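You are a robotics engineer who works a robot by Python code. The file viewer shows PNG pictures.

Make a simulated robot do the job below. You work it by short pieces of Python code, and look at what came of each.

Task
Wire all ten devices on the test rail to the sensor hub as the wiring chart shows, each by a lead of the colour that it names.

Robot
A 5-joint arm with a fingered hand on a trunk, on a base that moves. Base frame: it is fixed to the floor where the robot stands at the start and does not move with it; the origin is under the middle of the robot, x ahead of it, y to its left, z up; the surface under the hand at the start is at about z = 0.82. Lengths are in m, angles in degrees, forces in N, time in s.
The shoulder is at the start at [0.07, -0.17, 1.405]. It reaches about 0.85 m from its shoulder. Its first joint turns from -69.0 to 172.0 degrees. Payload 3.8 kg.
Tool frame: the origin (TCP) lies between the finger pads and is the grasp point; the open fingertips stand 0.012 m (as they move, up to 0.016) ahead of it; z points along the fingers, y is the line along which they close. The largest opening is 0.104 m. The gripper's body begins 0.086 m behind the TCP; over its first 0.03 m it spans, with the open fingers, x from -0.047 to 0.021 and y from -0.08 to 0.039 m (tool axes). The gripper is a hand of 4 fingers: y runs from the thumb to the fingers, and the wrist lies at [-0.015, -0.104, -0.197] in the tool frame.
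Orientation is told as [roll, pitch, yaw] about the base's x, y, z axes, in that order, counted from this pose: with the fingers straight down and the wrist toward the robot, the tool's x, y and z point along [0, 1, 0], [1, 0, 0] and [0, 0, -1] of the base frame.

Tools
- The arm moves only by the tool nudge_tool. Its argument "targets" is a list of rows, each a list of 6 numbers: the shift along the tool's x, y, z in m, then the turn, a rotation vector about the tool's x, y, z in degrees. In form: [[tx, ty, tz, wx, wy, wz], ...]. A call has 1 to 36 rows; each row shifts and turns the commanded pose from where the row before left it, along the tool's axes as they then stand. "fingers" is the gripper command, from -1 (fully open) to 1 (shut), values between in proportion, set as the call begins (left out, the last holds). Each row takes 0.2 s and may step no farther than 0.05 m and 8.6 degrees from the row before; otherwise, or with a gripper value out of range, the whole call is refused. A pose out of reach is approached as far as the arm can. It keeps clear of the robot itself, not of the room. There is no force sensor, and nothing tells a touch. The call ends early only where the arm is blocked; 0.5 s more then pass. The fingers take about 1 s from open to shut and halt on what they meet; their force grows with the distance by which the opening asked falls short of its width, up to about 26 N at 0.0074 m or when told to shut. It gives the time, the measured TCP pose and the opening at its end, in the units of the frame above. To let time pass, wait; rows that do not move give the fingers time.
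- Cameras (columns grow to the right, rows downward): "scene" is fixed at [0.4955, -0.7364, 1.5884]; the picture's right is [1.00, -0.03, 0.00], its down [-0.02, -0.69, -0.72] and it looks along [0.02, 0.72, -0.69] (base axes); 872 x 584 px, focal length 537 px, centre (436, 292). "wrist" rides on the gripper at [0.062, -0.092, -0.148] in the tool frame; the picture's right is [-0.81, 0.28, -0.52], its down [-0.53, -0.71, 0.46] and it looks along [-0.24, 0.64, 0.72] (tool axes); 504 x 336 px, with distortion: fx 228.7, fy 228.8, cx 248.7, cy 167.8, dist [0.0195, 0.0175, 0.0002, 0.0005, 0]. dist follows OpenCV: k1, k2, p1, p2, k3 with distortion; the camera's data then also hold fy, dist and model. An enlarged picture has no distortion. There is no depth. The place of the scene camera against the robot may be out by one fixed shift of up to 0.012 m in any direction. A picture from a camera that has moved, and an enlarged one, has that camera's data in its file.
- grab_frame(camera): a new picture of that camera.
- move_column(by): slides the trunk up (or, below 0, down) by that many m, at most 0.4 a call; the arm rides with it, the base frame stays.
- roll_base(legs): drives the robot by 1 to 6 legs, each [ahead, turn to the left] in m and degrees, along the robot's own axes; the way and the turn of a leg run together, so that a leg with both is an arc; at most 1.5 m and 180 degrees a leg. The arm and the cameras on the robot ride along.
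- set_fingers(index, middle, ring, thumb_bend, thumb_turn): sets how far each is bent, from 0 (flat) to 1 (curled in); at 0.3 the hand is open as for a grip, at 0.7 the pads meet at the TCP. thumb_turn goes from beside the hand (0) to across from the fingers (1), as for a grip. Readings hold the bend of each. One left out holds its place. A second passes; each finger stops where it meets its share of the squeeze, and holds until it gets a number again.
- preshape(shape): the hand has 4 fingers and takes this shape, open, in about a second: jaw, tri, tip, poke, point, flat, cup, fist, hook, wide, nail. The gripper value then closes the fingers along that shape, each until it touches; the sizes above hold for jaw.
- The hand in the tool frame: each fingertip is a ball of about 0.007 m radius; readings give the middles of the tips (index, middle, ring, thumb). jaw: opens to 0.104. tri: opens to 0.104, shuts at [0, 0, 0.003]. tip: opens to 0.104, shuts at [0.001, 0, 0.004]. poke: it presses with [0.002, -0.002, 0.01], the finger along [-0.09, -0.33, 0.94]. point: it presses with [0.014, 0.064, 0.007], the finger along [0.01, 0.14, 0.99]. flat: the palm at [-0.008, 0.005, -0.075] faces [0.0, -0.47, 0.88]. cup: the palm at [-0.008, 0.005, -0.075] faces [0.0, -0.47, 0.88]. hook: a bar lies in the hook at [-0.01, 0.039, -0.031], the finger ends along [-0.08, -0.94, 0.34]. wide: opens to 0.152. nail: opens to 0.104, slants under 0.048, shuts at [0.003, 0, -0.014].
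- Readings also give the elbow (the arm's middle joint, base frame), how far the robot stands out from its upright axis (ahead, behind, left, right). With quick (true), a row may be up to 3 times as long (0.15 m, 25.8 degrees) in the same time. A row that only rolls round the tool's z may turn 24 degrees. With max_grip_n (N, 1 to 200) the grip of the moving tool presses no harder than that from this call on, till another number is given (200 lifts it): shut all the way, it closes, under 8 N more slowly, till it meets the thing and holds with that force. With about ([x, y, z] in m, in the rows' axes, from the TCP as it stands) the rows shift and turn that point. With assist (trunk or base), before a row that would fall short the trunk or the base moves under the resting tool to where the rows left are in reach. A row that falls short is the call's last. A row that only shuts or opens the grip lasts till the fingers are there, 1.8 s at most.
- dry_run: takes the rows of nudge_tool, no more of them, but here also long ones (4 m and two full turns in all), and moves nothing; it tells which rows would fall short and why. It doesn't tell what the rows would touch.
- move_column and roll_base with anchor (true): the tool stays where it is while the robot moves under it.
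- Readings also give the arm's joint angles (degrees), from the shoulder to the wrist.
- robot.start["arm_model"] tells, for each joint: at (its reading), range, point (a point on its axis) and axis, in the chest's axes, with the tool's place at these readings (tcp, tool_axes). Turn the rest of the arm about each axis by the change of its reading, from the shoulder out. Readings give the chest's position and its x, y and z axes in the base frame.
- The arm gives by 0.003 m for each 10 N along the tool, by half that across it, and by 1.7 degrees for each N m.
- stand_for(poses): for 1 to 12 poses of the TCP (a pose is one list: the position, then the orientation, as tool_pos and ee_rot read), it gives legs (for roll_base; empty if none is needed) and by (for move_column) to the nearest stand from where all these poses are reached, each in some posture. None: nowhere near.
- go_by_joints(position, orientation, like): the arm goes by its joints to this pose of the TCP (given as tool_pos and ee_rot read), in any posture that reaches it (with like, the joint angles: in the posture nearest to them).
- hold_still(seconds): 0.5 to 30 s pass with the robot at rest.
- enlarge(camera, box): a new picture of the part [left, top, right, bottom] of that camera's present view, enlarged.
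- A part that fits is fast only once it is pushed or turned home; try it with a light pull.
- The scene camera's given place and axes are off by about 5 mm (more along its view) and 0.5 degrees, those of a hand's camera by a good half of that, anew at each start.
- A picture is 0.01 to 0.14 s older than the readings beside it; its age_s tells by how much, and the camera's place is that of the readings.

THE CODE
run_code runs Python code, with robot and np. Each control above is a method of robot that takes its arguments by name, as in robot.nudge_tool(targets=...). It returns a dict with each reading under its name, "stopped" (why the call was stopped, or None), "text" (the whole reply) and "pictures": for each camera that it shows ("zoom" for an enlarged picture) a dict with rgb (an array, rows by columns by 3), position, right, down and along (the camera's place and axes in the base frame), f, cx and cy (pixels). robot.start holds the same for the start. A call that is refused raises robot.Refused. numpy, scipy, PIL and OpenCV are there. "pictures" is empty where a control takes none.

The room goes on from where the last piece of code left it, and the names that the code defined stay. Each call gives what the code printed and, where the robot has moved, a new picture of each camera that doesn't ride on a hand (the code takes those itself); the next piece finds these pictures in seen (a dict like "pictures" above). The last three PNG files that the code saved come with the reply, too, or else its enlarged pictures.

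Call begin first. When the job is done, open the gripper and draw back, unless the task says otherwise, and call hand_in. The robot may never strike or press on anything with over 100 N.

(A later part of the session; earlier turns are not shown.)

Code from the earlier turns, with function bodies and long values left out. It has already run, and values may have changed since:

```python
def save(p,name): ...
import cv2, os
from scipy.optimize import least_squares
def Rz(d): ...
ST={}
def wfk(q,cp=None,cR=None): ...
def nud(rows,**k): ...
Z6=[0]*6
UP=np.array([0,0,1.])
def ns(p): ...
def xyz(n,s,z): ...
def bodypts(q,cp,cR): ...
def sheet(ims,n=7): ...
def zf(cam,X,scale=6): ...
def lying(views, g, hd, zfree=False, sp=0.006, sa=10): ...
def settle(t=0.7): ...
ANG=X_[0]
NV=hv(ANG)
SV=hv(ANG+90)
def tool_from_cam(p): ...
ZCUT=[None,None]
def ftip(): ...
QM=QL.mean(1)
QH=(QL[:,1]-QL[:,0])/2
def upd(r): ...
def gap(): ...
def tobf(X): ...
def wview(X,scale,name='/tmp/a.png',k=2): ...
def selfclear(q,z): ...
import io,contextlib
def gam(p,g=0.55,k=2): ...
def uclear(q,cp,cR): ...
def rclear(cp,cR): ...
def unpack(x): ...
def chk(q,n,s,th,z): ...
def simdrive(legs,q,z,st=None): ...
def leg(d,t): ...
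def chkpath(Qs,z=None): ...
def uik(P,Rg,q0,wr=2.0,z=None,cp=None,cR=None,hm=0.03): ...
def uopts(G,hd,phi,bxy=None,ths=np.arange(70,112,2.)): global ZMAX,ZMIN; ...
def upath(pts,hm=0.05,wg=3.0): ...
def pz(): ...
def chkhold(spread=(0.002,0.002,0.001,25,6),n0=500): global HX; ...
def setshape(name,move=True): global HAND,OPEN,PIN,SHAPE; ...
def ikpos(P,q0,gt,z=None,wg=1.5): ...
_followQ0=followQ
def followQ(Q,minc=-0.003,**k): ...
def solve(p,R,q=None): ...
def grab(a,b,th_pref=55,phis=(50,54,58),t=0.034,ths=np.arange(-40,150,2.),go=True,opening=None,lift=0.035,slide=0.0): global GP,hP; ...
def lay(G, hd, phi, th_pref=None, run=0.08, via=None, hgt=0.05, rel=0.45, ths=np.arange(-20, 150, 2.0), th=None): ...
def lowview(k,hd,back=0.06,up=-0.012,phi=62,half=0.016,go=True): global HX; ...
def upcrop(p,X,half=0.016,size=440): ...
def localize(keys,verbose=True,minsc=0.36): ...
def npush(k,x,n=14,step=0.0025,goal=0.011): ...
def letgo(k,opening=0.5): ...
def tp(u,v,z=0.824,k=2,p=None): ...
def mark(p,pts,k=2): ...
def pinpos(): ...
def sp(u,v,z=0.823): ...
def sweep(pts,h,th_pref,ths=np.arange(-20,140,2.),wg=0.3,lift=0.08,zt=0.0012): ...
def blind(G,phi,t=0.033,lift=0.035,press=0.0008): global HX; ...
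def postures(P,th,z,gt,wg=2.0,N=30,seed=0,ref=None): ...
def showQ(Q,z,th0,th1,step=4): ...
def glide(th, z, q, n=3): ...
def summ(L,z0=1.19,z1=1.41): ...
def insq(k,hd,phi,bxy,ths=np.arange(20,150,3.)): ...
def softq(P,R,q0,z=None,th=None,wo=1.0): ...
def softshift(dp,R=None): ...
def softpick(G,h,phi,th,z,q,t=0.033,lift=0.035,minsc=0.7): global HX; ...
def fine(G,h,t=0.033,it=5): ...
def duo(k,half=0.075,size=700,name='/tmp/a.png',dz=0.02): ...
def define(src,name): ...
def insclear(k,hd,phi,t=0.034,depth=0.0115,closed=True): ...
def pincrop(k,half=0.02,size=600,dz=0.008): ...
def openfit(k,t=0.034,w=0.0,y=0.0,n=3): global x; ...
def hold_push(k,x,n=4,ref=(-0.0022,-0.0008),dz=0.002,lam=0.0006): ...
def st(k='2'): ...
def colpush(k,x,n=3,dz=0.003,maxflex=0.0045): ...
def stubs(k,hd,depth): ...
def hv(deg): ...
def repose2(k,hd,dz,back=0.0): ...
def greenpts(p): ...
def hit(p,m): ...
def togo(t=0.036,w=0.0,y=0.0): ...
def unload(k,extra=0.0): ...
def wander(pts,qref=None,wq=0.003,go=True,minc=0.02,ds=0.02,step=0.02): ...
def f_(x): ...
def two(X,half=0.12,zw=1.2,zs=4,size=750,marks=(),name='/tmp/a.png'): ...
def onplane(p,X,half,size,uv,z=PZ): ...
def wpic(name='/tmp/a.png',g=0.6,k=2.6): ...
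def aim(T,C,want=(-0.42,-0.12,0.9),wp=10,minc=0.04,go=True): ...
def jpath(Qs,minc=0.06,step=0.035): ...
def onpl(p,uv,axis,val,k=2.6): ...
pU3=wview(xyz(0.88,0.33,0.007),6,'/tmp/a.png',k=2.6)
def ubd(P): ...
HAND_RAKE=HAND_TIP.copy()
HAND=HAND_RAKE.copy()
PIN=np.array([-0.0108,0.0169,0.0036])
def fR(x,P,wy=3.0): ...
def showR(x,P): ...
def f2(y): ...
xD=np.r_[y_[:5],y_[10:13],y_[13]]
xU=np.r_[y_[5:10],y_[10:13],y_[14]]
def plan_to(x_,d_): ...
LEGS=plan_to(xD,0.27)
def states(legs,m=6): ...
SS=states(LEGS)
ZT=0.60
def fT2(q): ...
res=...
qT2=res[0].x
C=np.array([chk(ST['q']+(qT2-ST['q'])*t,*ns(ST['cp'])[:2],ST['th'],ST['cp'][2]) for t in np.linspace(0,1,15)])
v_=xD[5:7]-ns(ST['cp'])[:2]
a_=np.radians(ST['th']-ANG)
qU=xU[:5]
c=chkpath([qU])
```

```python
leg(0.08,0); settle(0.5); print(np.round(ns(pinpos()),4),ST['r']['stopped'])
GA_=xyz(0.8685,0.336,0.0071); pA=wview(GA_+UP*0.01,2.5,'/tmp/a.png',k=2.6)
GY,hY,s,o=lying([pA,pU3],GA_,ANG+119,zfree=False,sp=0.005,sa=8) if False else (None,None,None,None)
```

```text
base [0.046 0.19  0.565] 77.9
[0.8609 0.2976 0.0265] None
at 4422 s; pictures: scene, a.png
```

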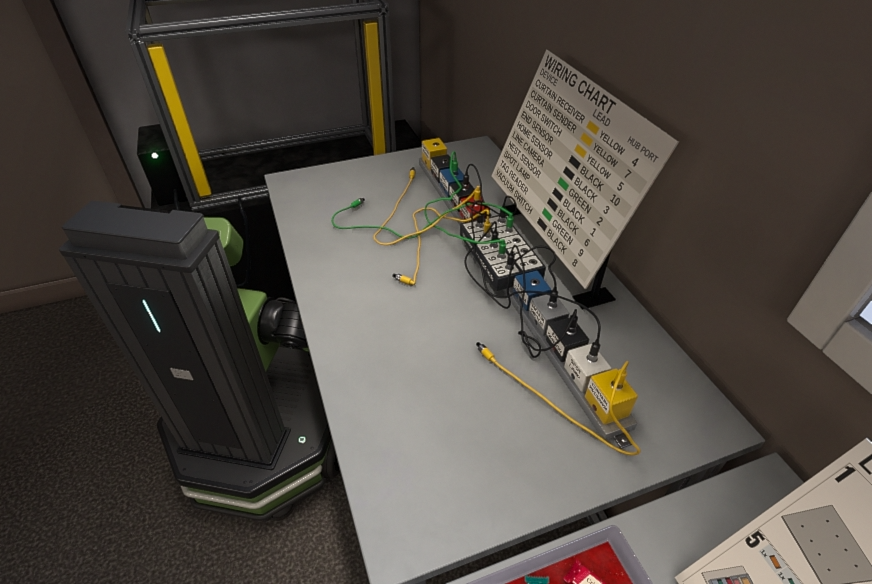

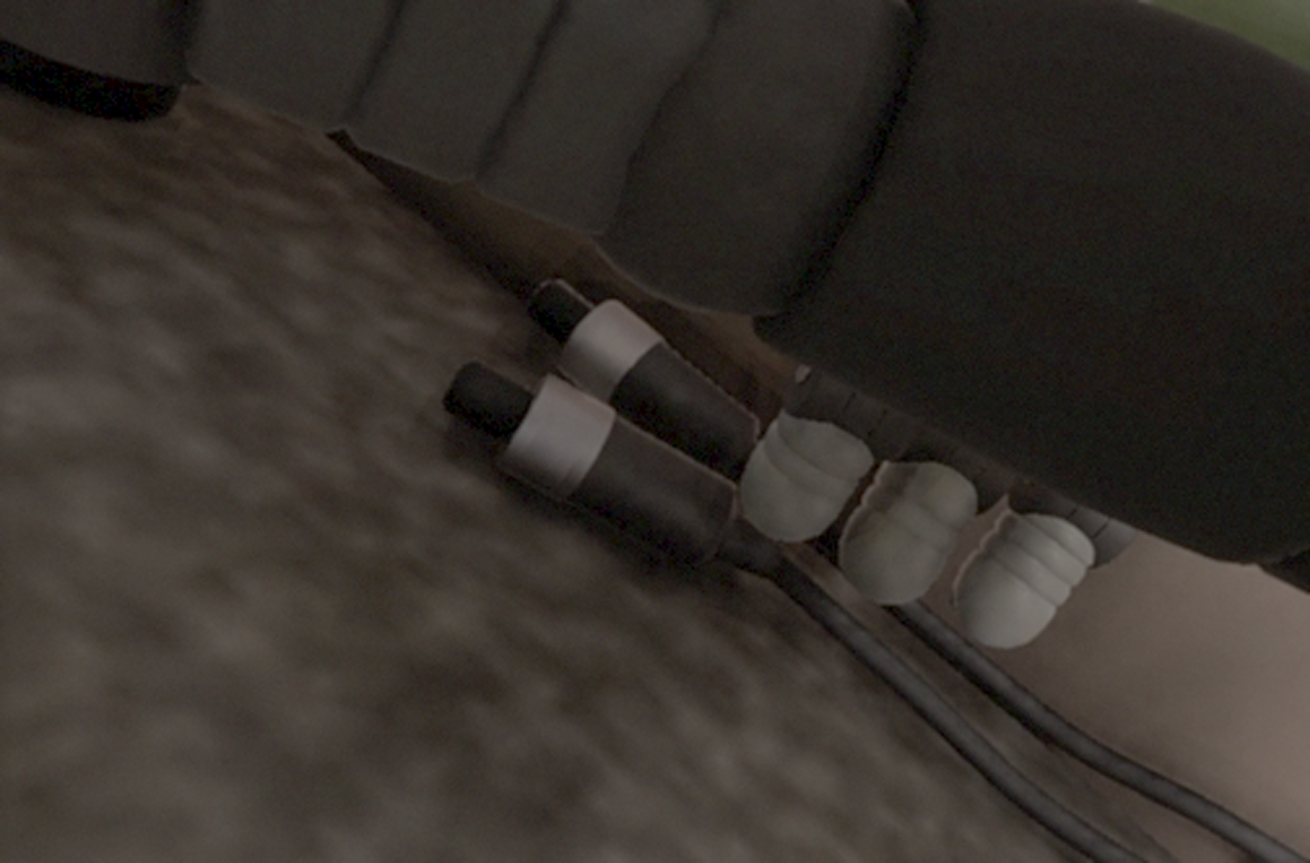

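```python
for nm,uv in (('A tip',(460,385)),('A nut/body',(592,455)),('A boot end',(775,565)),('B tip',(545,298)),('B nut/body',(640,372)),('A cable',(900,680)),('B cable',(1010,700))): print(nm,onpl(pA,uv,2,0.0071 if 'cable' not in nm else 0.0023))
g_=xyz(*((onpl(pA,(460,385),2,0.0071)[:2]*0.35+onpl(pA,(775,565),2,0.0071)[:2]*0.65)),0.0071)
GY,hY,s,o=lying([pA],g_,ANG+115,sp=0.005,sa=10); print(np.round(ns(GY),4),hY-ANG,s)
G3,h3,s3,o3=lying([pA],GY,hY,zfree=True,sp=0.003,sa=4); print(np.round(ns(G3),4),h3-ANG,s3)
pt,Rt=tool_from_cam(pA); print('tips',np.round(ns(pt+np.array(ST['r']['fingertips'])[:3]@Rt.T),4).tolist()); save(np.hstack(o+o3),'/tmp/a.png')
```

```text
A tip [0.8486 0.3606 0.0071]
A nut/body [0.8592 0.3419 0.0071]
A boot end [0.8714 0.3124 0.0071]
B tip [0.8928 0.3747 0.0071]
B nut/body [0.8949 0.3538 0.0071]
A cable [0.8796 0.2877 0.0023]
B cable [0.9011 0.2723 0.0023]
[0.8629 0.3321 0.0071] 116.27525968067522 [1.09]
[0.8638 0.3324 0.0066] 116.0976460594583 [1.09]
tips [[0.852, 0.3137, 0.0257], [0.8597, 0.299, 0.0253], [0.8662, 0.2833, 0.0282]]
at 4422 s; pictures: a.png
```

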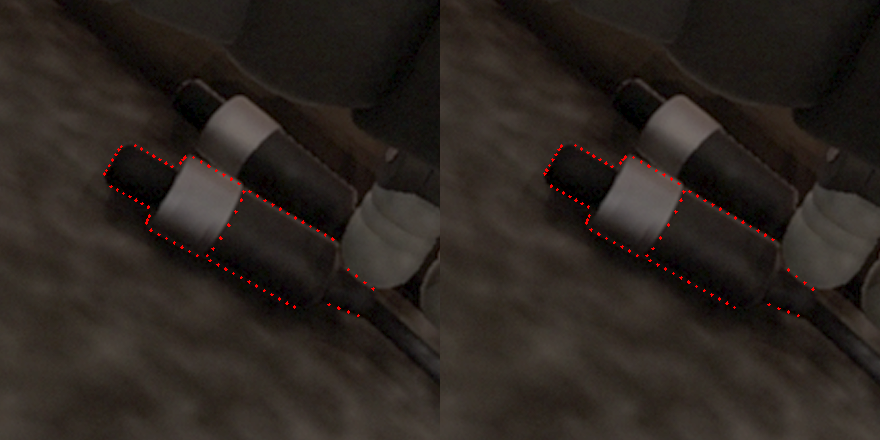

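```python
leg(0.041,0); settle(0.5); print(ST['r']['stopped'],np.round(chk(ST['q'],*ns(ST['cp'])[:2],ST['th'],ST['cp'][2]),3))
def rakeview(fit=True):
    global GY,hY
    settle(0.5); pA=wview(pinpos()-UP*0.005,2.5,'/tmp/a.png',k=2.4); pt,Rt=tool_from_cam(pA); T_=pt+np.array(ST['r']['fingertips'])[:3]@Rt.T; print('tips',np.round(ns(T_),4).tolist())
    if fit:
        GY,hY,s,o=lying([pA],GY,hY,sp=0.004,sa=8); d=hv(hY); nn=hv(hY-90); print('plug',np.round(ns(GY),4),round(hY-ANG,1),s,'t',np.round(33-(T_-GY)@d*1000),'behind',np.round((T_-GY)@nn*1000,1))
    return pA
pA=rakeview()
```

```text
base [0.065 0.225 0.566] 77.9
None [0.006 0.019 0.246 0.029 0.074 0.035 0.4  ]
tips [[0.8728, 0.3473, 0.0254], [0.8805, 0.3326, 0.025], [0.8869, 0.3169, 0.0279]]
plug [0.8621 0.3307 0.0071] 116.0 [0.91] t [23. 39. 56.] behind [16.9 17.3 16.3]
at 4424 s; pictures: scene, a.png
```

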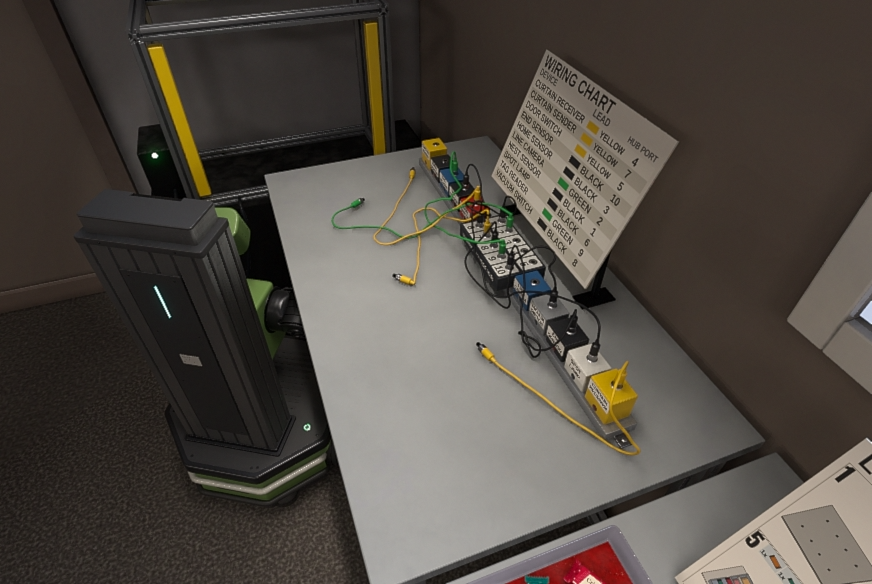

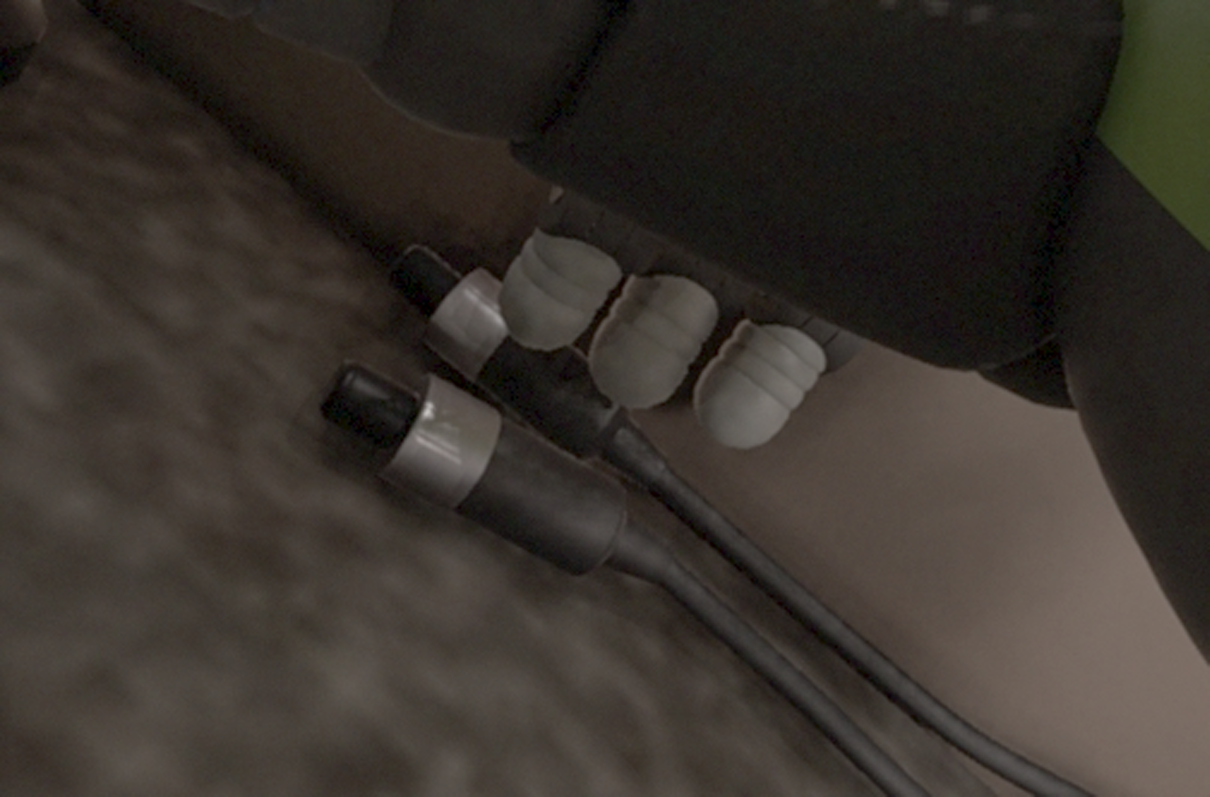

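```python
upd(robot.move_column(by=-0.009)); settle(0.5); upd(robot.move_column(by=-0.0068)); pA=rakeview()
def rakepath(dp,xr=None,ds=0.008,wy=2.0):
    q=ST['q'].copy(); p0,R0_=wfk(q); P0=p0+R0_@PIN; n=int(np.ceil(np.linalg.norm(dp)/ds)); Q=[]; xr=R0_[:,0] if xr is None else xr
    for t in np.linspace(0,1,n+1)[1:]:
        qp=q.copy()
        def f(x):
            p,R=wfk(x); c=uclear(x,ST['cp'],ST['cR']); S=bodypts(x,ST['cp'],ST['cR']); pitch=np.degrees(np.arccos(-R[2,2]))
            return np.r_[(p+R@PIN-P0-dp*t)*[300,300,1000],(R[2,0]-0.05)*15,(R[:,0]-xr)[:2]*wy,(pitch-25)*0.03,(x-qp)*0.03,np.minimum(c[9:]-0.012,0)*100,np.minimum(S[5:,2]-S[5:,3]-0.012,0)*100,np.maximum(np.abs(x-QM)-(QH-8),0)*0.2]
        q=least_squares(f,qp,method='lm').x; Q.append(q)
    for q in Q[::3]+[Q[-1]]:
        p,R=wfk(q); print(np.round(ns(p+R@PIN),4),np.round(q),'x',np.round(ns(R[:,0]),2),'z',np.round(ns(R[:,2]),2),'clr %.3f'%uclear(q,ST['cp'],ST['cR'])[9:].min())
    return Q
Q=rakepath(-hv(hY-90)*0.12)
```

```text
tips [[0.8738, 0.3486, 0.009], [0.8814, 0.3339, 0.0086], [0.888, 0.3183, 0.0115]]
plug [0.8609 0.3317 0.0071] 116.0 [0.78] t [23. 40. 57.] behind [19.  19.4 18.4]
[0.8735 0.3301 0.0096] [21. 37. 15. 25. 40.] x [-0.48  0.87  0.05] z [ 0.46  0.3  -0.84] clr 0.029
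[0.8519 0.3196 0.0096] [13. 38. 21. 31. 42.] x [-0.57  0.82  0.05] z [ 0.46  0.37 -0.81] clr 0.038
[0.8303 0.309  0.0096] [ 5. 40. 31. 31. 45.] x [-0.64  0.77  0.05] z [ 0.42  0.4  -0.81] clr 0.045
[0.8088 0.2985 0.0096] [-4. 42. 43. 24. 49.] x [-0.67  0.74  0.05] z [ 0.37  0.39 -0.85] clr 0.052
[0.7872 0.288  0.0096] [-13.  45.  57.  12.  55.] x [-0.66  0.75  0.05] z [ 0.3   0.32 -0.9 ] clr 0.061
[0.7728 0.2809 0.0096] [-18.  47.  65.   3.  59.] x [-0.62  0.78  0.05] z [ 0.25  0.26 -0.93] clr 0.068
at 4427 s; pictures: scene, a.png
```

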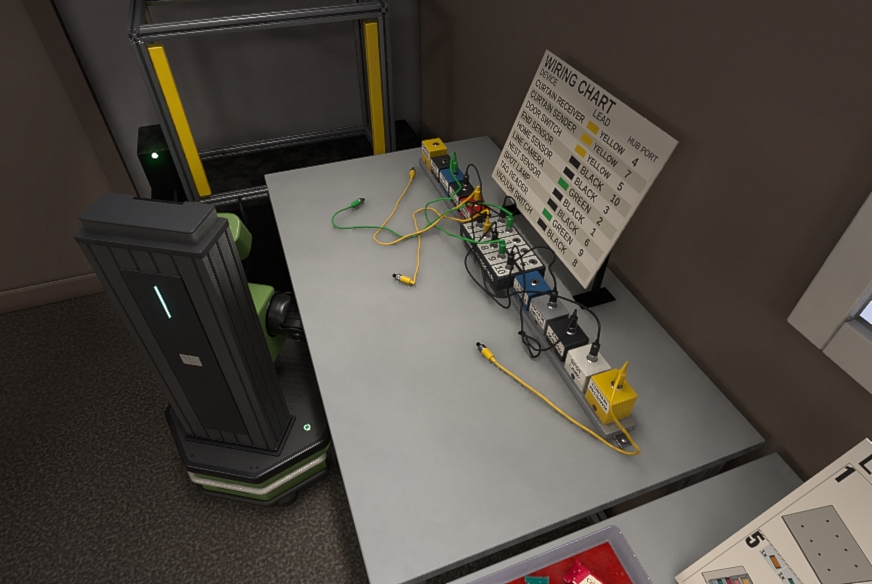

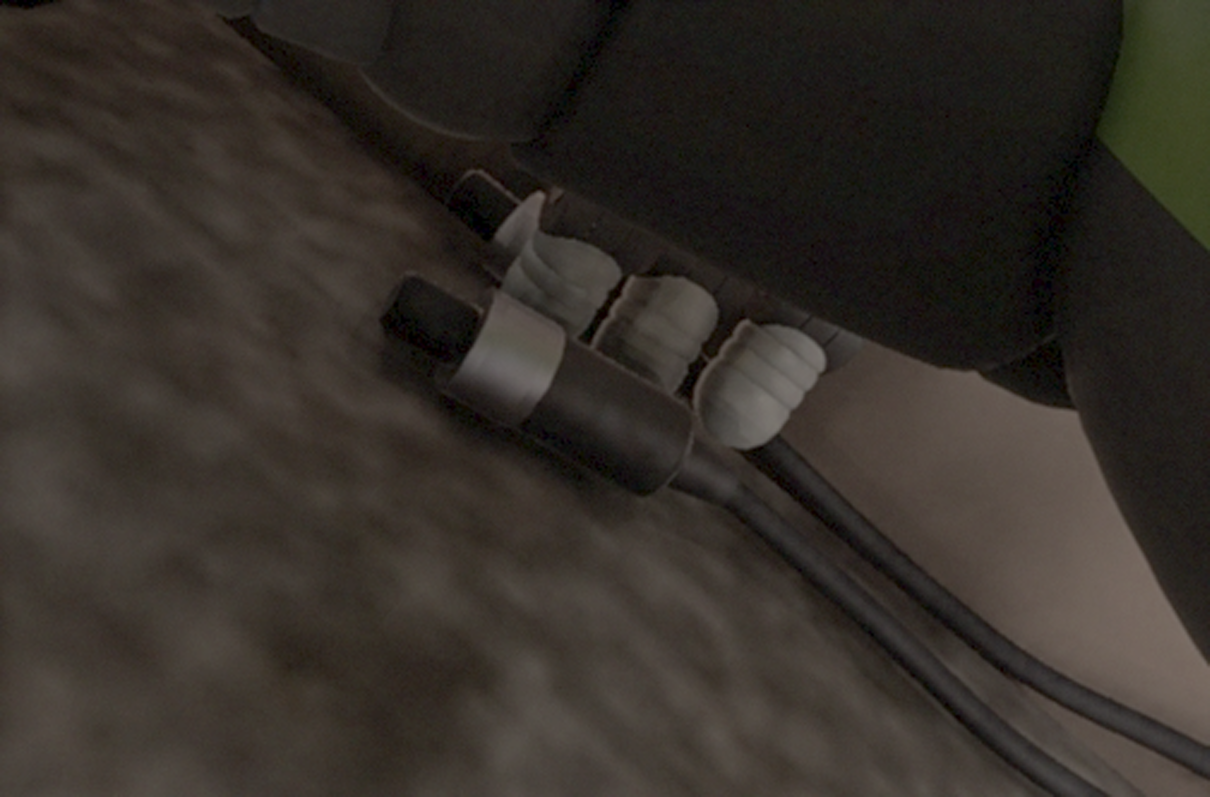

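```python
P0_=pinpos().copy(); _followQ0(Q[:3],step=0.006,astep=2.5); settle(0.5); print(np.round(ns(pinpos()),4),np.round(ST['q']))
_followQ0(Q[3:6],step=0.006,astep=2.5); settle(0.5); GY=GY+(pinpos()-P0_)*[1,1,0]+hv(hY-90)*0.004; hY+=8; pA=rakeview()
```

```text
[0.8614 0.3235 0.0091] [16. 38. 18. 30. 41.]
tips [[0.827, 0.3265, 0.0099], [0.8368, 0.3125, 0.0084], [0.8461, 0.2983, 0.0111]]
plug [0.8156 0.3087 0.0071] 113.6 [0.66] t [21. 38. 55.] behind [17.5 20.9 23.8]
at 4431 s; pictures: scene, a.png
```

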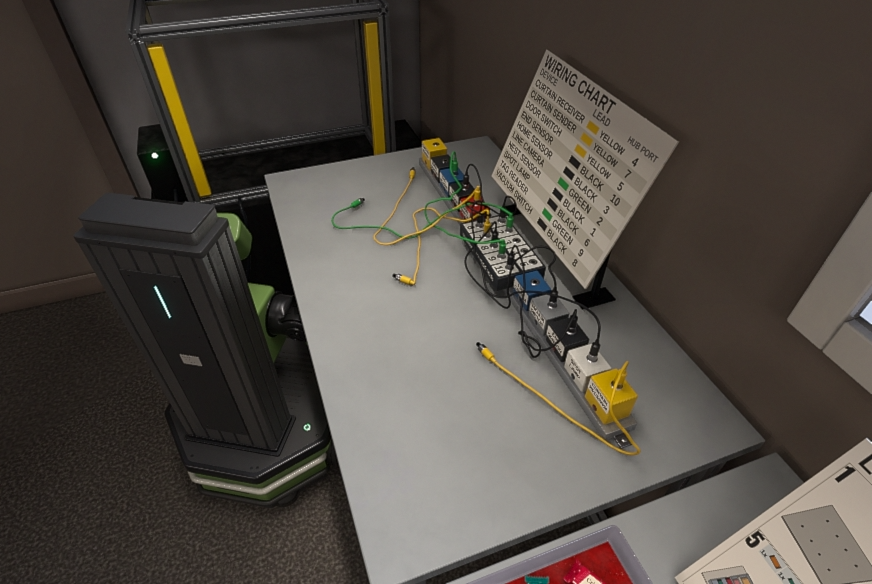

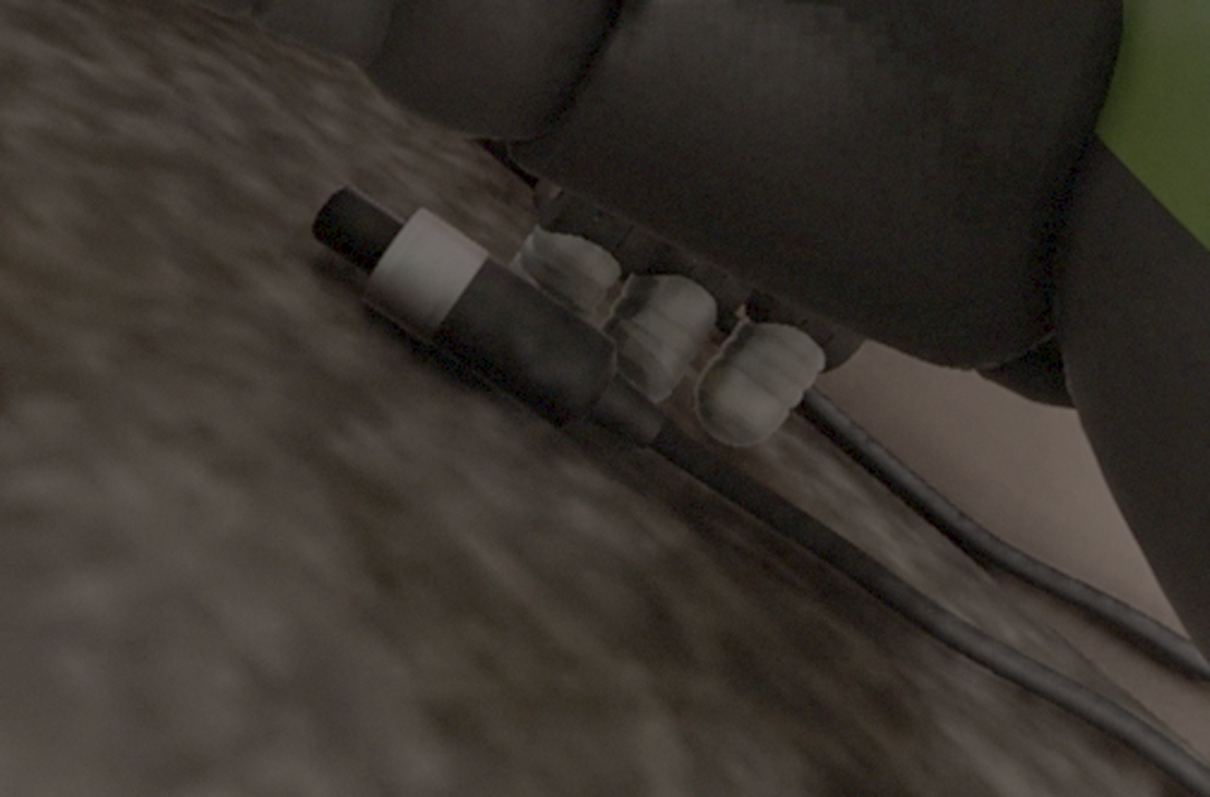

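```python
XR2=hv(ANG+105)
with contextlib.redirect_stdout(io.StringIO()): Q=rakepath(-NV*0.06+SV*0.004+UP*(0.0088-pinpos()[2]),xr=XR2,wy=3)
p_,R_=wfk(Q[-1]); print(np.round(ns(p_+R_@PIN),4),np.round(Q[-1]),np.round(ns(R_[:,0]),2))
_followQ0(Q,step=0.006,astep=2.5); pA=rakeview(fit=False)
```

```text
[0.7766 0.316  0.0083] [ -9.  42.  74. -31.  63.] [-0.3   0.95  0.05]
tips [[0.772, 0.3301, 0.008], [0.7773, 0.3147, 0.0078], [0.7818, 0.2971, 0.0106]]
at 4438 s; pictures: scene, a.png
```

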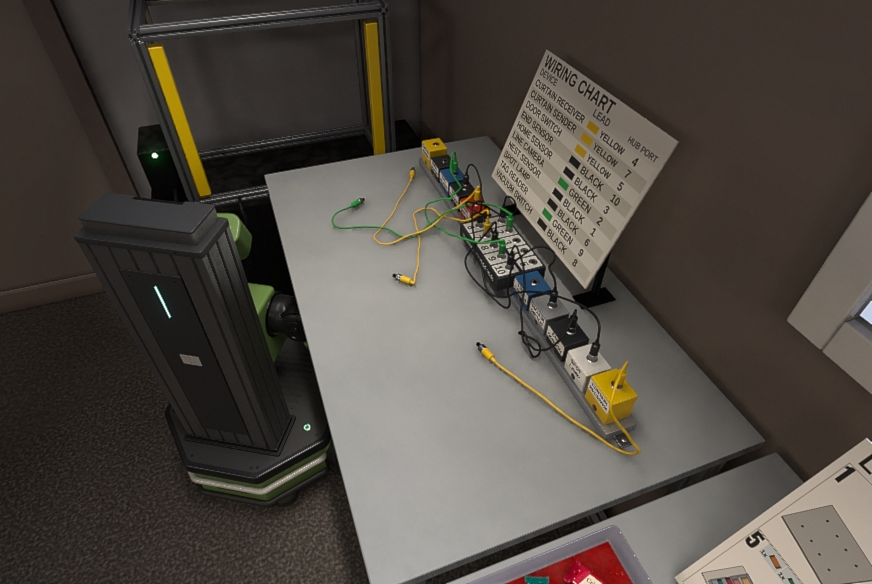

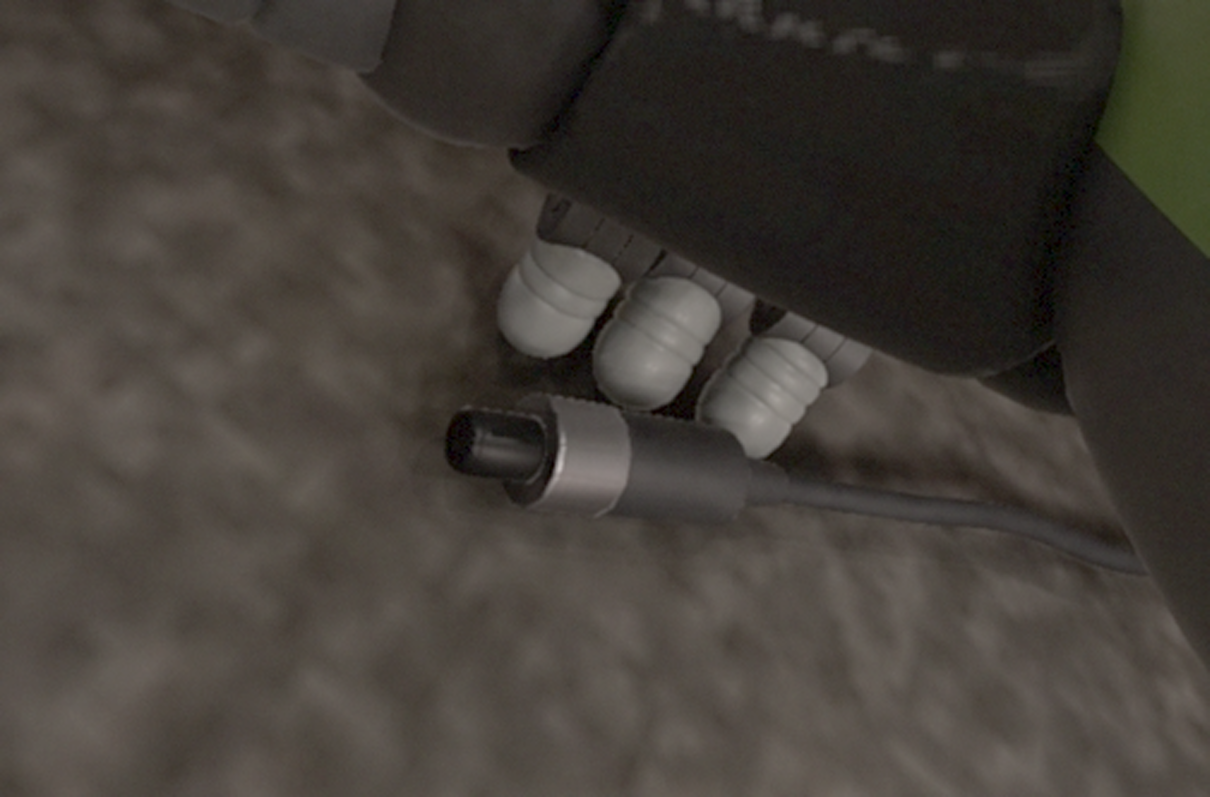

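```python
a_,b_=onpl(pA,(462,440),2,0.0071,k=2.4),onpl(pA,(785,485),2,0.0071,k=2.4); hY=ANG+np.degrees(np.arctan2(*(a_-b_)[1::-1])); GY=xyz(*a_[:2],0.0071)-0.033*hv(hY)
upd(robot.move_column(by=0.02)); pA=rakeview(); GY,hY,s,o=lying([pA],GY,hY,sp=0.004,sa=8); print(np.round(ns(GY),4),hY-ANG,s); save(o[0],'/tmp/b.png')
setshape('nail',move=False)
def fN(x,G,h,phi0=65):
    q,cp,cR=unpack(x); p,R=wfk(q,cp,cR); S=bodypts(q,cp,cR); c=ubd(S[:,:3])-S[:,3]; fl=S[2:,2]-S[2:,3]; rc=np.array(rclear(cp,cR)); sc=selfclear(q,cp[2]); d=R.T@hv(h); phi=np.degrees(np.arctan2(d[0],d[2]))
    return np.r_[(p+R@PIN-G)*600,(R[2,1]-0.03)*40,d[1]*20,(phi-phi0)*0.03,np.minimum(c[:len(HAND)]-0.02,0)*100,np.minimum(c[len(HAND):]-0.035,0)*100,np.minimum(fl-0.005,0)*150,np.minimum(rc-0.028,0)*150,np.minimum(sc[len(HAND)+3:]-0.015,0)*50,np.maximum(np.abs(q-QM)-(QH-12),0)*0.08,min(cp[2]-0.558,0)*300,min(q[2]-22,0)*0.05]
def showN(x,G,h):
    q,cp,cR=unpack(x); p,R=wfk(q,cp,cR); c=uclear(q,cp,cR); S=bodypts(q,cp,cR); d=R.T@hv(h)
    print(np.round(q),'base %.3f %.3f th %.0f z %.3f'%tuple(x[5:]),'err %.1f'%(1000*np.linalg.norm(p+R@PIN-G)),'phi %.0f yaw %.1f roll %.1f'%(np.degrees(np.arctan2(d[0],d[2])),np.degrees(d[1]),np.degrees(R[2,1])),'clr hand %.3f arm %.3f floor %.3f'%(c[:len(HAND)].min(),c[len(HAND):].min(),(S[2:,2]-S[2:,3]).min()),np.round(rclear(cp,cR),3))
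n_,s_=ns(ST['cp'])[:2]; a_=np.radians(ST['th']-ANG)
def full(y): return np.r_[y[:5],n_+y[5]*np.cos(a_),s_+y[5]*np.sin(a_),y[6],y[7]]
rng=np.random.default_rng(0); ON=[]
for i in range(12):
    y0=np.r_[ST['q'] if i==0 else rng.uniform([-40,20,20,-100,0],[50,80,90,60,160]),rng.uniform(-0.15,0),ST['th']+rng.uniform(-5,20),0.57]
    r_=least_squares(lambda y:np.r_[fN(full(y),GY,hY),max(y[5],0)*50],y0,x_scale=[10]*5+[0.05,10,0.05],max_nfev=60)
    if not any(np.abs(o[1][:5]-r_.x[:5]).max()<8 for o in ON): ON.append((r_.cost,r_.x))
ON.sort(key=lambda o:o[0])
for c_,y_ in ON[:4]: print('%.2f d %.3f'%(c_,y_[5]),end=' '); showN(full(y_),GY,hY)
```

```text
tips [[0.7726, 0.3314, 0.0267], [0.7784, 0.3158, 0.027], [0.7827, 0.3006, 0.0293]]
plug [0.7638 0.3059 0.0071] 131.3 [0.96] t [20. 35. 49.] behind [23.4 17.5 10.7]
[0.7638 0.3059 0.0071] 131.26296185597684 [0.96]
0.14 d -0.014 [-37.  52.  25.  31.  95.] base 0.058 0.213 th 113 z 0.558 err 0.0 phi 83 yaw -0.1 roll 1.8 clr hand 0.044 arm 0.064 floor 0.006 [0.104 0.028 0.028]
0.52 d -0.021 [-42.  58.  53.  -1.  88.] base 0.054 0.206 th 106 z 0.558 err 0.4 phi 97 yaw 0.0 roll 2.0 clr hand 0.055 arm 0.087 floor 0.006 [0.1   0.048 0.028]
0.84 d -0.047 [ 43.   9.  21. -23. -17.] base 0.041 0.184 th 52 z 0.558 err 0.0 phi 108 yaw -0.3 roll 1.7 clr hand 0.060 arm 0.101 floor 0.006 [0.028 0.154 0.076]
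0.85 d 0.000 [-27.  49.  50. -13.  63.] base 0.065 0.225 th 101 z 0.604 err 0.1 phi 108 yaw 0.0 roll 1.9 clr hand 0.060 arm 0.064 floor 0.006 [0.077 0.042 0.028]
at 4439 s; pictures: scene, a.png, b.png
```

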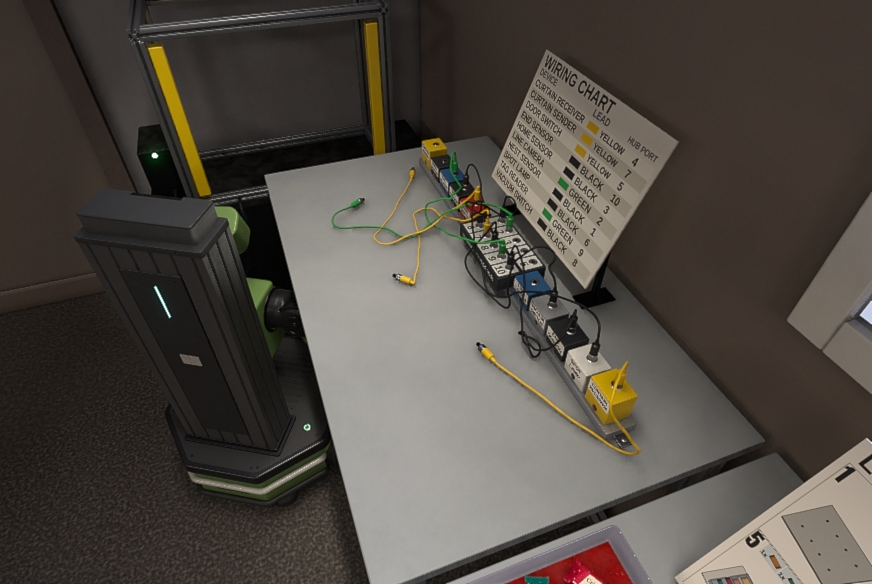

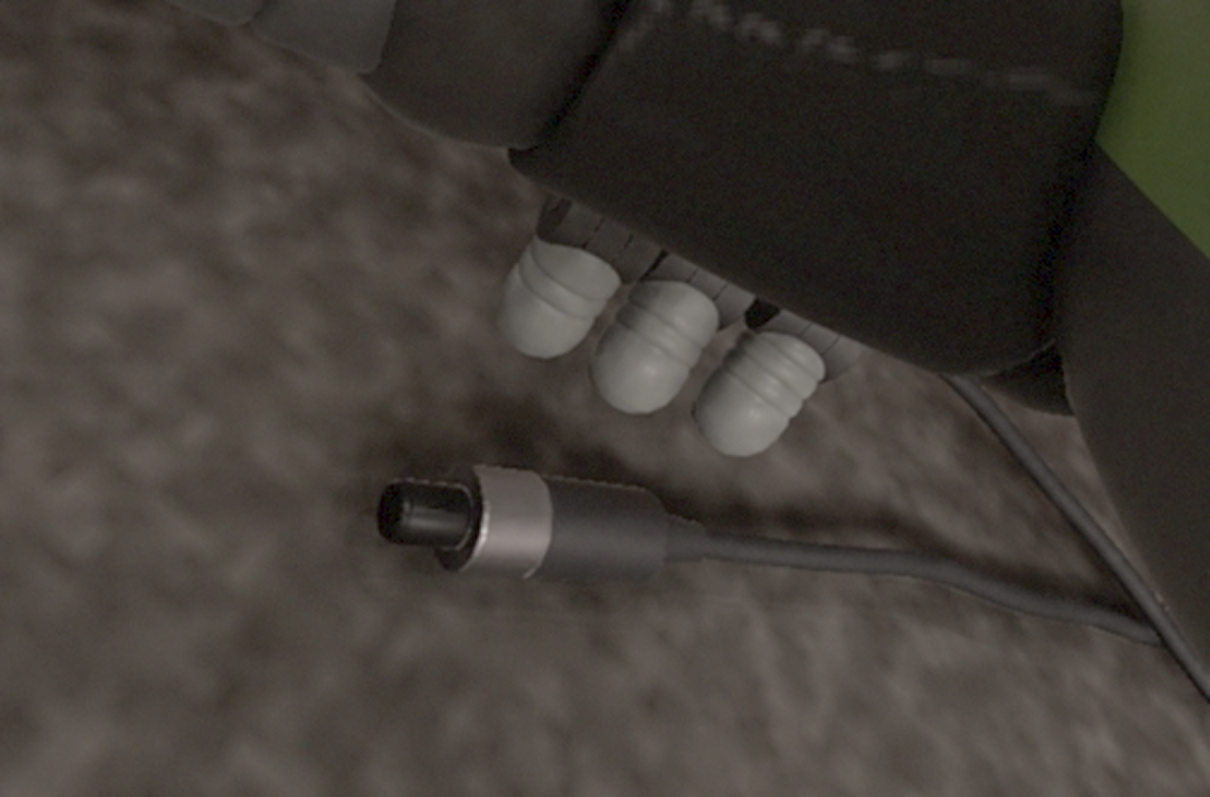

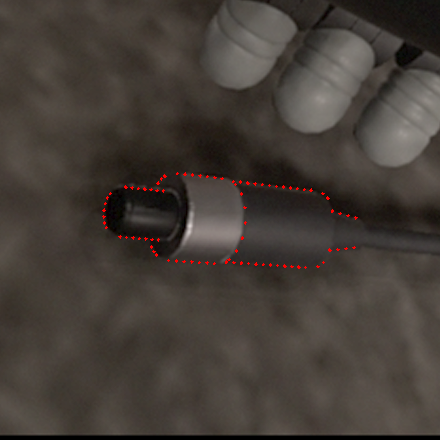

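```python
yB=ON[1][1].copy(); qB=yB[:5]
HAND=HAND_RAKE.copy(); Q=upath([(xyz(0.66,0.16,0.12),(-0.1,0,1))],hm=0.04); c=chkpath(Q[::2]+[Q[-1]]); assert c.min()>0.01
_followQ0(Q,step=0.02); setshape('nail'); settle(2.0); nud([Z6]*5,fingers=0.5); settle(1.0); print(ST['r']['bend'],ftip())
qpre=uik(GY+UP*0.09-NV*0.05-SV*0.08,wfk(*unpack(full(yB)))[1],qB,cp=np.r_[ST['cp'][:2],ST['cp'][2]],cR=Rz(yB[6])); print(np.round(qpre))
c=chkpath([qpre]); end_=simdrive([(yB[5],0),(0,yB[6]-ST['th'])],qpre,ST['cp'][2])
```

```text
wp [0.66  0.162 0.116] [-54.  75. 114. -72. 131.] g [ 0.01 -0.21  0.98]
arm,floor,self [0.026 0.022 0.114] end [0.66  0.162 0.116]
[0.71, 0.93, 0.95, 0.5, 1.0] [  3.4  20.5 -13.1   2.9 -20.1 -14.8]
[-58.  62.  33.  60. 102.]
arm,floor,self [0.088 0.038 0.113] end [ 0.637 -0.084  0.096]
(np.float64(-0.02143894117854577), 0) -> 0.054 0.206 th 77.9 arm,floor,self,trunk,column,base [0.097 0.1   0.345 0.03  0.075 0.035] max s 0.27
(0, np.float64(28.399179387136172)) -> 0.054 0.206 th 106.3 arm,floor,self,trunk,column,base [0.049 0.1   0.345 0.043 0.048 0.009] max s 0.34
at 4450 s; pictures: scene
```

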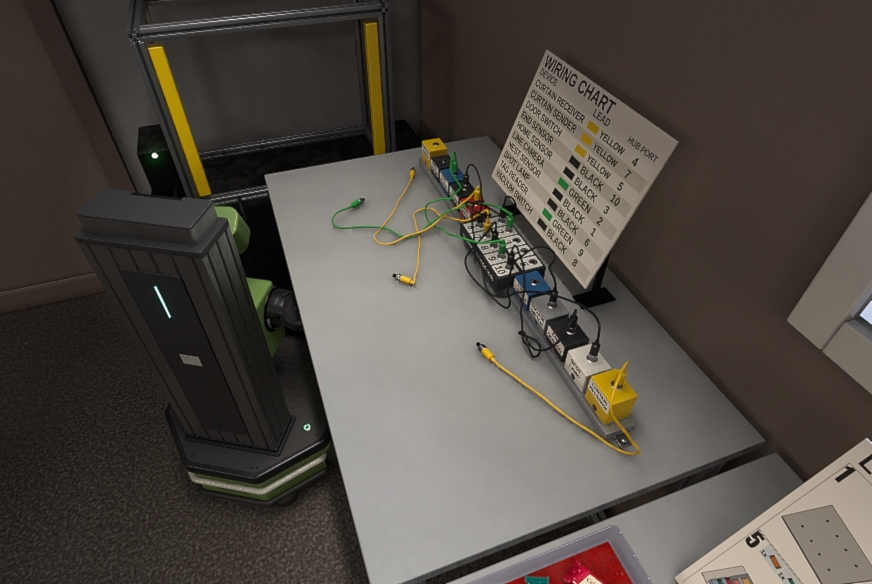

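```python
for dd in (-0.05,-0.065):
    r_=least_squares(lambda y:np.r_[fN(full(y),GY,hY,90),(y[5]-dd)*500],yB,x_scale=[10]*5+[0.05,10,0.05],max_nfev=80); y_=r_.x; print('%.2f'%r_.cost,end=' '); showN(full(y_),GY,hY)
    cp_=np.r_[xyz(*full(y_)[5:7],0)[:2],ST['cp'][2]]; qp_=uik(GY+UP*0.09-NV*0.04-SV*0.05,wfk(*unpack(full(y_)))[1],y_[:5],cp=cp_,cR=Rz(y_[6])); c=chkpath([qp_]); end_=simdrive([(y_[5],0),(0,y_[6]-ST['th'])],qp_,ST['cp'][2])
    if dd==-0.05: yB,qpre=y_.copy(),qp_.copy()
```

```text
0.00 [-38.  52.  24.  22.  94.] base 0.039 0.182 th 118 z 0.558 err 0.0 phi 91 yaw -0.0 roll 1.7 clr hand 0.052 arm 0.086 floor 0.006 [0.124 0.028 0.069]
arm,floor,self [0.057 0.042 0.113] end [ 0.636 -0.161  0.096]
(np.float64(-0.04999876690429011), 0) -> 0.039 0.182 th 77.9 arm,floor,self,trunk,column,base [0.098 0.103 0.347 0.031 0.076 0.036] max s 0.27
(0, np.float64(40.19616990661909)) -> 0.039 0.182 th 118.1 arm,floor,self,trunk,column,base [0.033 0.103 0.347 0.058 0.028 0.037] max s 0.35
0.02 [-38.  52.  25.  17.  93.] base 0.031 0.169 th 121 z 0.558 err 0.0 phi 96 yaw -0.0 roll 1.7 clr hand 0.055 arm 0.091 floor 0.006 [0.133 0.028 0.073]
arm,floor,self [0.08  0.036 0.113] end [ 0.633 -0.181  0.096]
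(np.float64(-0.06499175122240972), 0) -> 0.031 0.169 th 77.9 arm,floor,self,trunk,column,base [0.098 0.1   0.361 0.031 0.076 0.037] max s 0.27
(0, np.float64(42.61967221685288)) -> 0.031 0.169 th 120.6 arm,floor,self,trunk,column,base [0.03  0.1   0.361 0.066 0.028 0.051] max s 0.35
at 4450 s; pictures: none, as the robot has not moved
```

```python
_followQ0([qpre],step=0.025,astep=5); leg(yB[5],0); leg(0,yB[6]-ST['th']-1.0); settle(0.5); print(ST['r']['stopped'],np.round(ST['q']))
def usolveN(G,h,q0,z=None,phi0=90):
    def f(y):
        x=np.r_[y[:5],ns(ST['cp'])[:2],ST['th'],y[5] if z is None else z]; return np.r_[fN(x,G,h,phi0),(y[:5]-q0)*0.003,(y[5]-ST['cp'][2])*0.1]
    y=least_squares(f,np.r_[q0,0.56],x_scale=[10]*5+[0.05]).x; x=np.r_[y[:5],ns(ST['cp'])[:2],ST['th'],y[5] if z is None else z]; showN(x,G,h); return y[:5],x[8]
qB,zB=usolveN(GY,hY,yB[:5]); upd(robot.move_column(by=float(zB+0.03-ST['cp'][2]))); c=chkpath([qB]); assert c.min()>0.015
_followQ0([qB],step=0.015,astep=4); settle(0.5); print(np.round(ST['q'],1),np.round(ns(pinpos()-GY)*1000,1))
def floorfit(sp=0.006,sa=10):
    global GY,hY
    settle(0.5); pa=zf('wrist',GY,3.5); pt,Rt=tool_from_cam(pa); GY,hY,s,o=lying([pa],GY,hY,sp=sp,sa=sa); e=GY-(pt+Rt@PIN); print(s,np.round(ns(GY),4),round(hY-ANG,1),'pinch->goal',np.round(ns(e)*1000,1),'yaw %.1f'%np.degrees(Rt[:,1]@hv(hY))); save(np.hstack([o[0],cv2.resize(gam(pa,0.6,1),(660,440))]),'/tmp/a.png'); return e,s
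e,s=floorfit()
```

```text
base [0.038 0.182 0.568] 77.9
base [0.038 0.182 0.568] 117.2
None [-46.  55.   9.  66. 103.]
[-38.  53.  27.  20.  94.] base 0.038 0.182 th 117 z 0.558 err 0.0 phi 92 yaw -0.0 roll 1.7 clr hand 0.052 arm 0.089 floor 0.006 [0.125 0.032 0.066]
arm,floor,self [0.022 0.03  0.339] end [0.767 0.304 0.023]
[-38.3  52.5  26.9  20.   93.8] [ 2.3 -0.4 29.7]
[0.6] [0.7635 0.3043 0.0071] 128.1 pinch->goal [ -2.7  -0.3 -29.1] yaw 3.2
at 4465 s; pictures: scene, a.png
```

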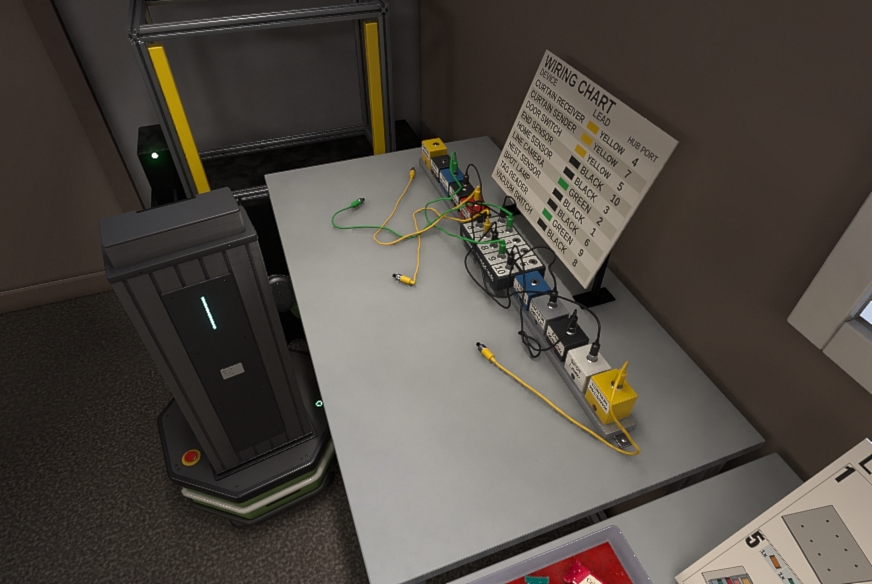

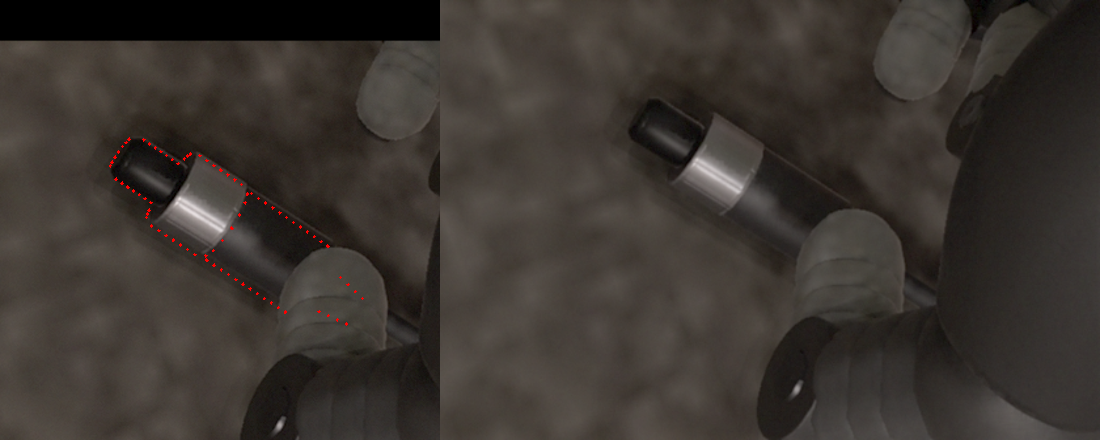

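```python
mc=lambda d:upd(robot.move_column(by=float(d)))
softshift(e*[1,1,0]); mc(-0.021); e,s=floorfit(0.003,5)
if np.linalg.norm(e[:2])>0.0012: softshift(e*[1,1,0]*0.9); settle(0.5)
mc(0.0071-0.0008-pinpos()[2]); settle(0.5); print(np.round(ns(pinpos()),4),ST['cp'][2])
nud([Z6],fingers=1,max_grip_n=5); settle(0.5); print(gap(),ftip()); mc(0.008); mc(0.014); nud([Z6],fingers=1,max_grip_n=9)
HX=np.array([0.033,0.0,0,92,0.]); o=chkhold(spread=(0.003,0.004,0.001,10,6),n0=600); save(o[0],'/tmp/a.png')
```

```text
[0.91] [0.7651 0.3054 0.0071] 131.1 pinch->goal [ 1.5 -0.1 -9.1] yaw 0.2
[0.7651 0.3062 0.0072] 0.5601
27.3 [  3.9  12.8 -14.3   3.1 -14.5 -15.8]
  hold [31.2  2.3 -1.9 91.   0. ] [0.0] w -2.4 gap 25.1 [  2.3  10.7 -13.    1.9 -14.4 -15.1]
at 4474 s; pictures: scene, a.png
```

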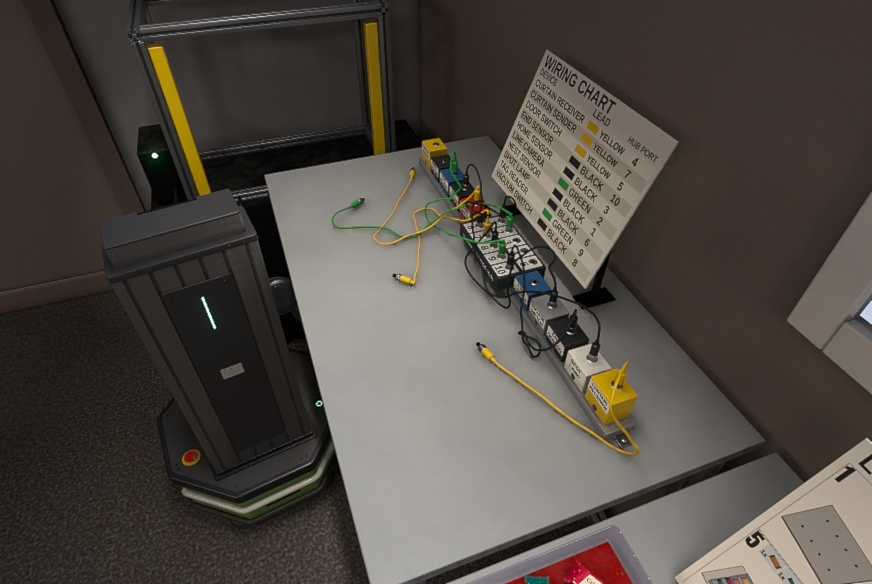

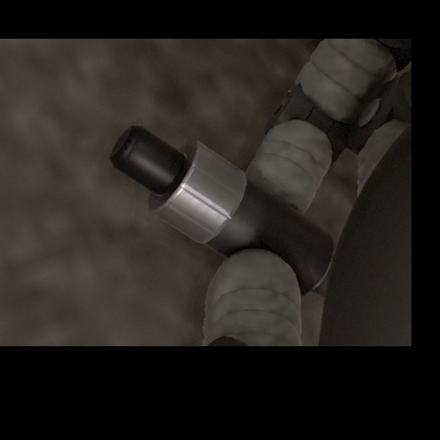

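```python
ZCUT[1]=None; o=chkhold(spread=(0.003,0.004,0.001,10,6),n0=400)
Q=upath([(xyz(0.64,0.24,0.12),(-0.1,0,1)),(xyz(0.60,0.25,0.25),(-0.4,0,0.9))],hm=0.045); c=chkpath(Q[::2]+[Q[-1]]); assert c.min()>0.012
_followQ0(Q,step=0.015,astep=4); o+=chkhold(); save(sheet(o,2),'/tmp/a.png'); print(np.round(ST['q']),tobf(ST['p']))
end_=simdrive([(0,78-ST['th']),(-0.22,0),(0,-30),(-0.36,0)],ST['q'],ST['cp'][2])
```

```text
hold [32.8 -1.1 -1.4 87.6  2.4] [0.91] w -1.6 gap 25.1 [  2.3  10.7 -13.    1.9 -14.4 -15.1]
 wp [0.642 0.24  0.118] [-58.  57.  26.  82.  58.] g [-0.23 -0.09  0.97]
 wp [0.61  0.254 0.234] [-60.  63.  18. 109.  88.] g [-0.69 -0.05  0.72]
arm,floor,self [0.037 0.021 0.315] end [0.61  0.254 0.234]
  hold [32.7  0.7 -1.  93.8 -1.2] [1.22] w -0.4 gap 25.1 [  2.3  10.7 -13.    1.9 -14.4 -15.1]
[-59.  63.  19. 109.  88.] [-0.011 -0.575  0.232]
(0, np.float64(-39.19281862729176)) -> 0.039 0.181 th 78.0 arm,floor,self,trunk,column,base [0.073 0.235 0.32  0.055 0.037 0.037] max s 0.35
(-0.22, 0) -> -0.073 -0.008 th 78.0 arm,floor,self,trunk,column,base [0.094 0.235 0.32  0.06  0.106 0.087] max s 0.22
(0, -30) -> -0.073 -0.008 th 48.0 arm,floor,self,trunk,column,base [-0.08   0.235  0.32   0.14   0.215  0.255] max s 0.04
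(-0.36, 0) -> -0.386 -0.185 th 48.0 arm,floor,self,trunk,column,base [0.015 0.235 0.32  0.156 0.292 0.272] max s -0.06
at 4484 s; pictures: scene, a.png
```

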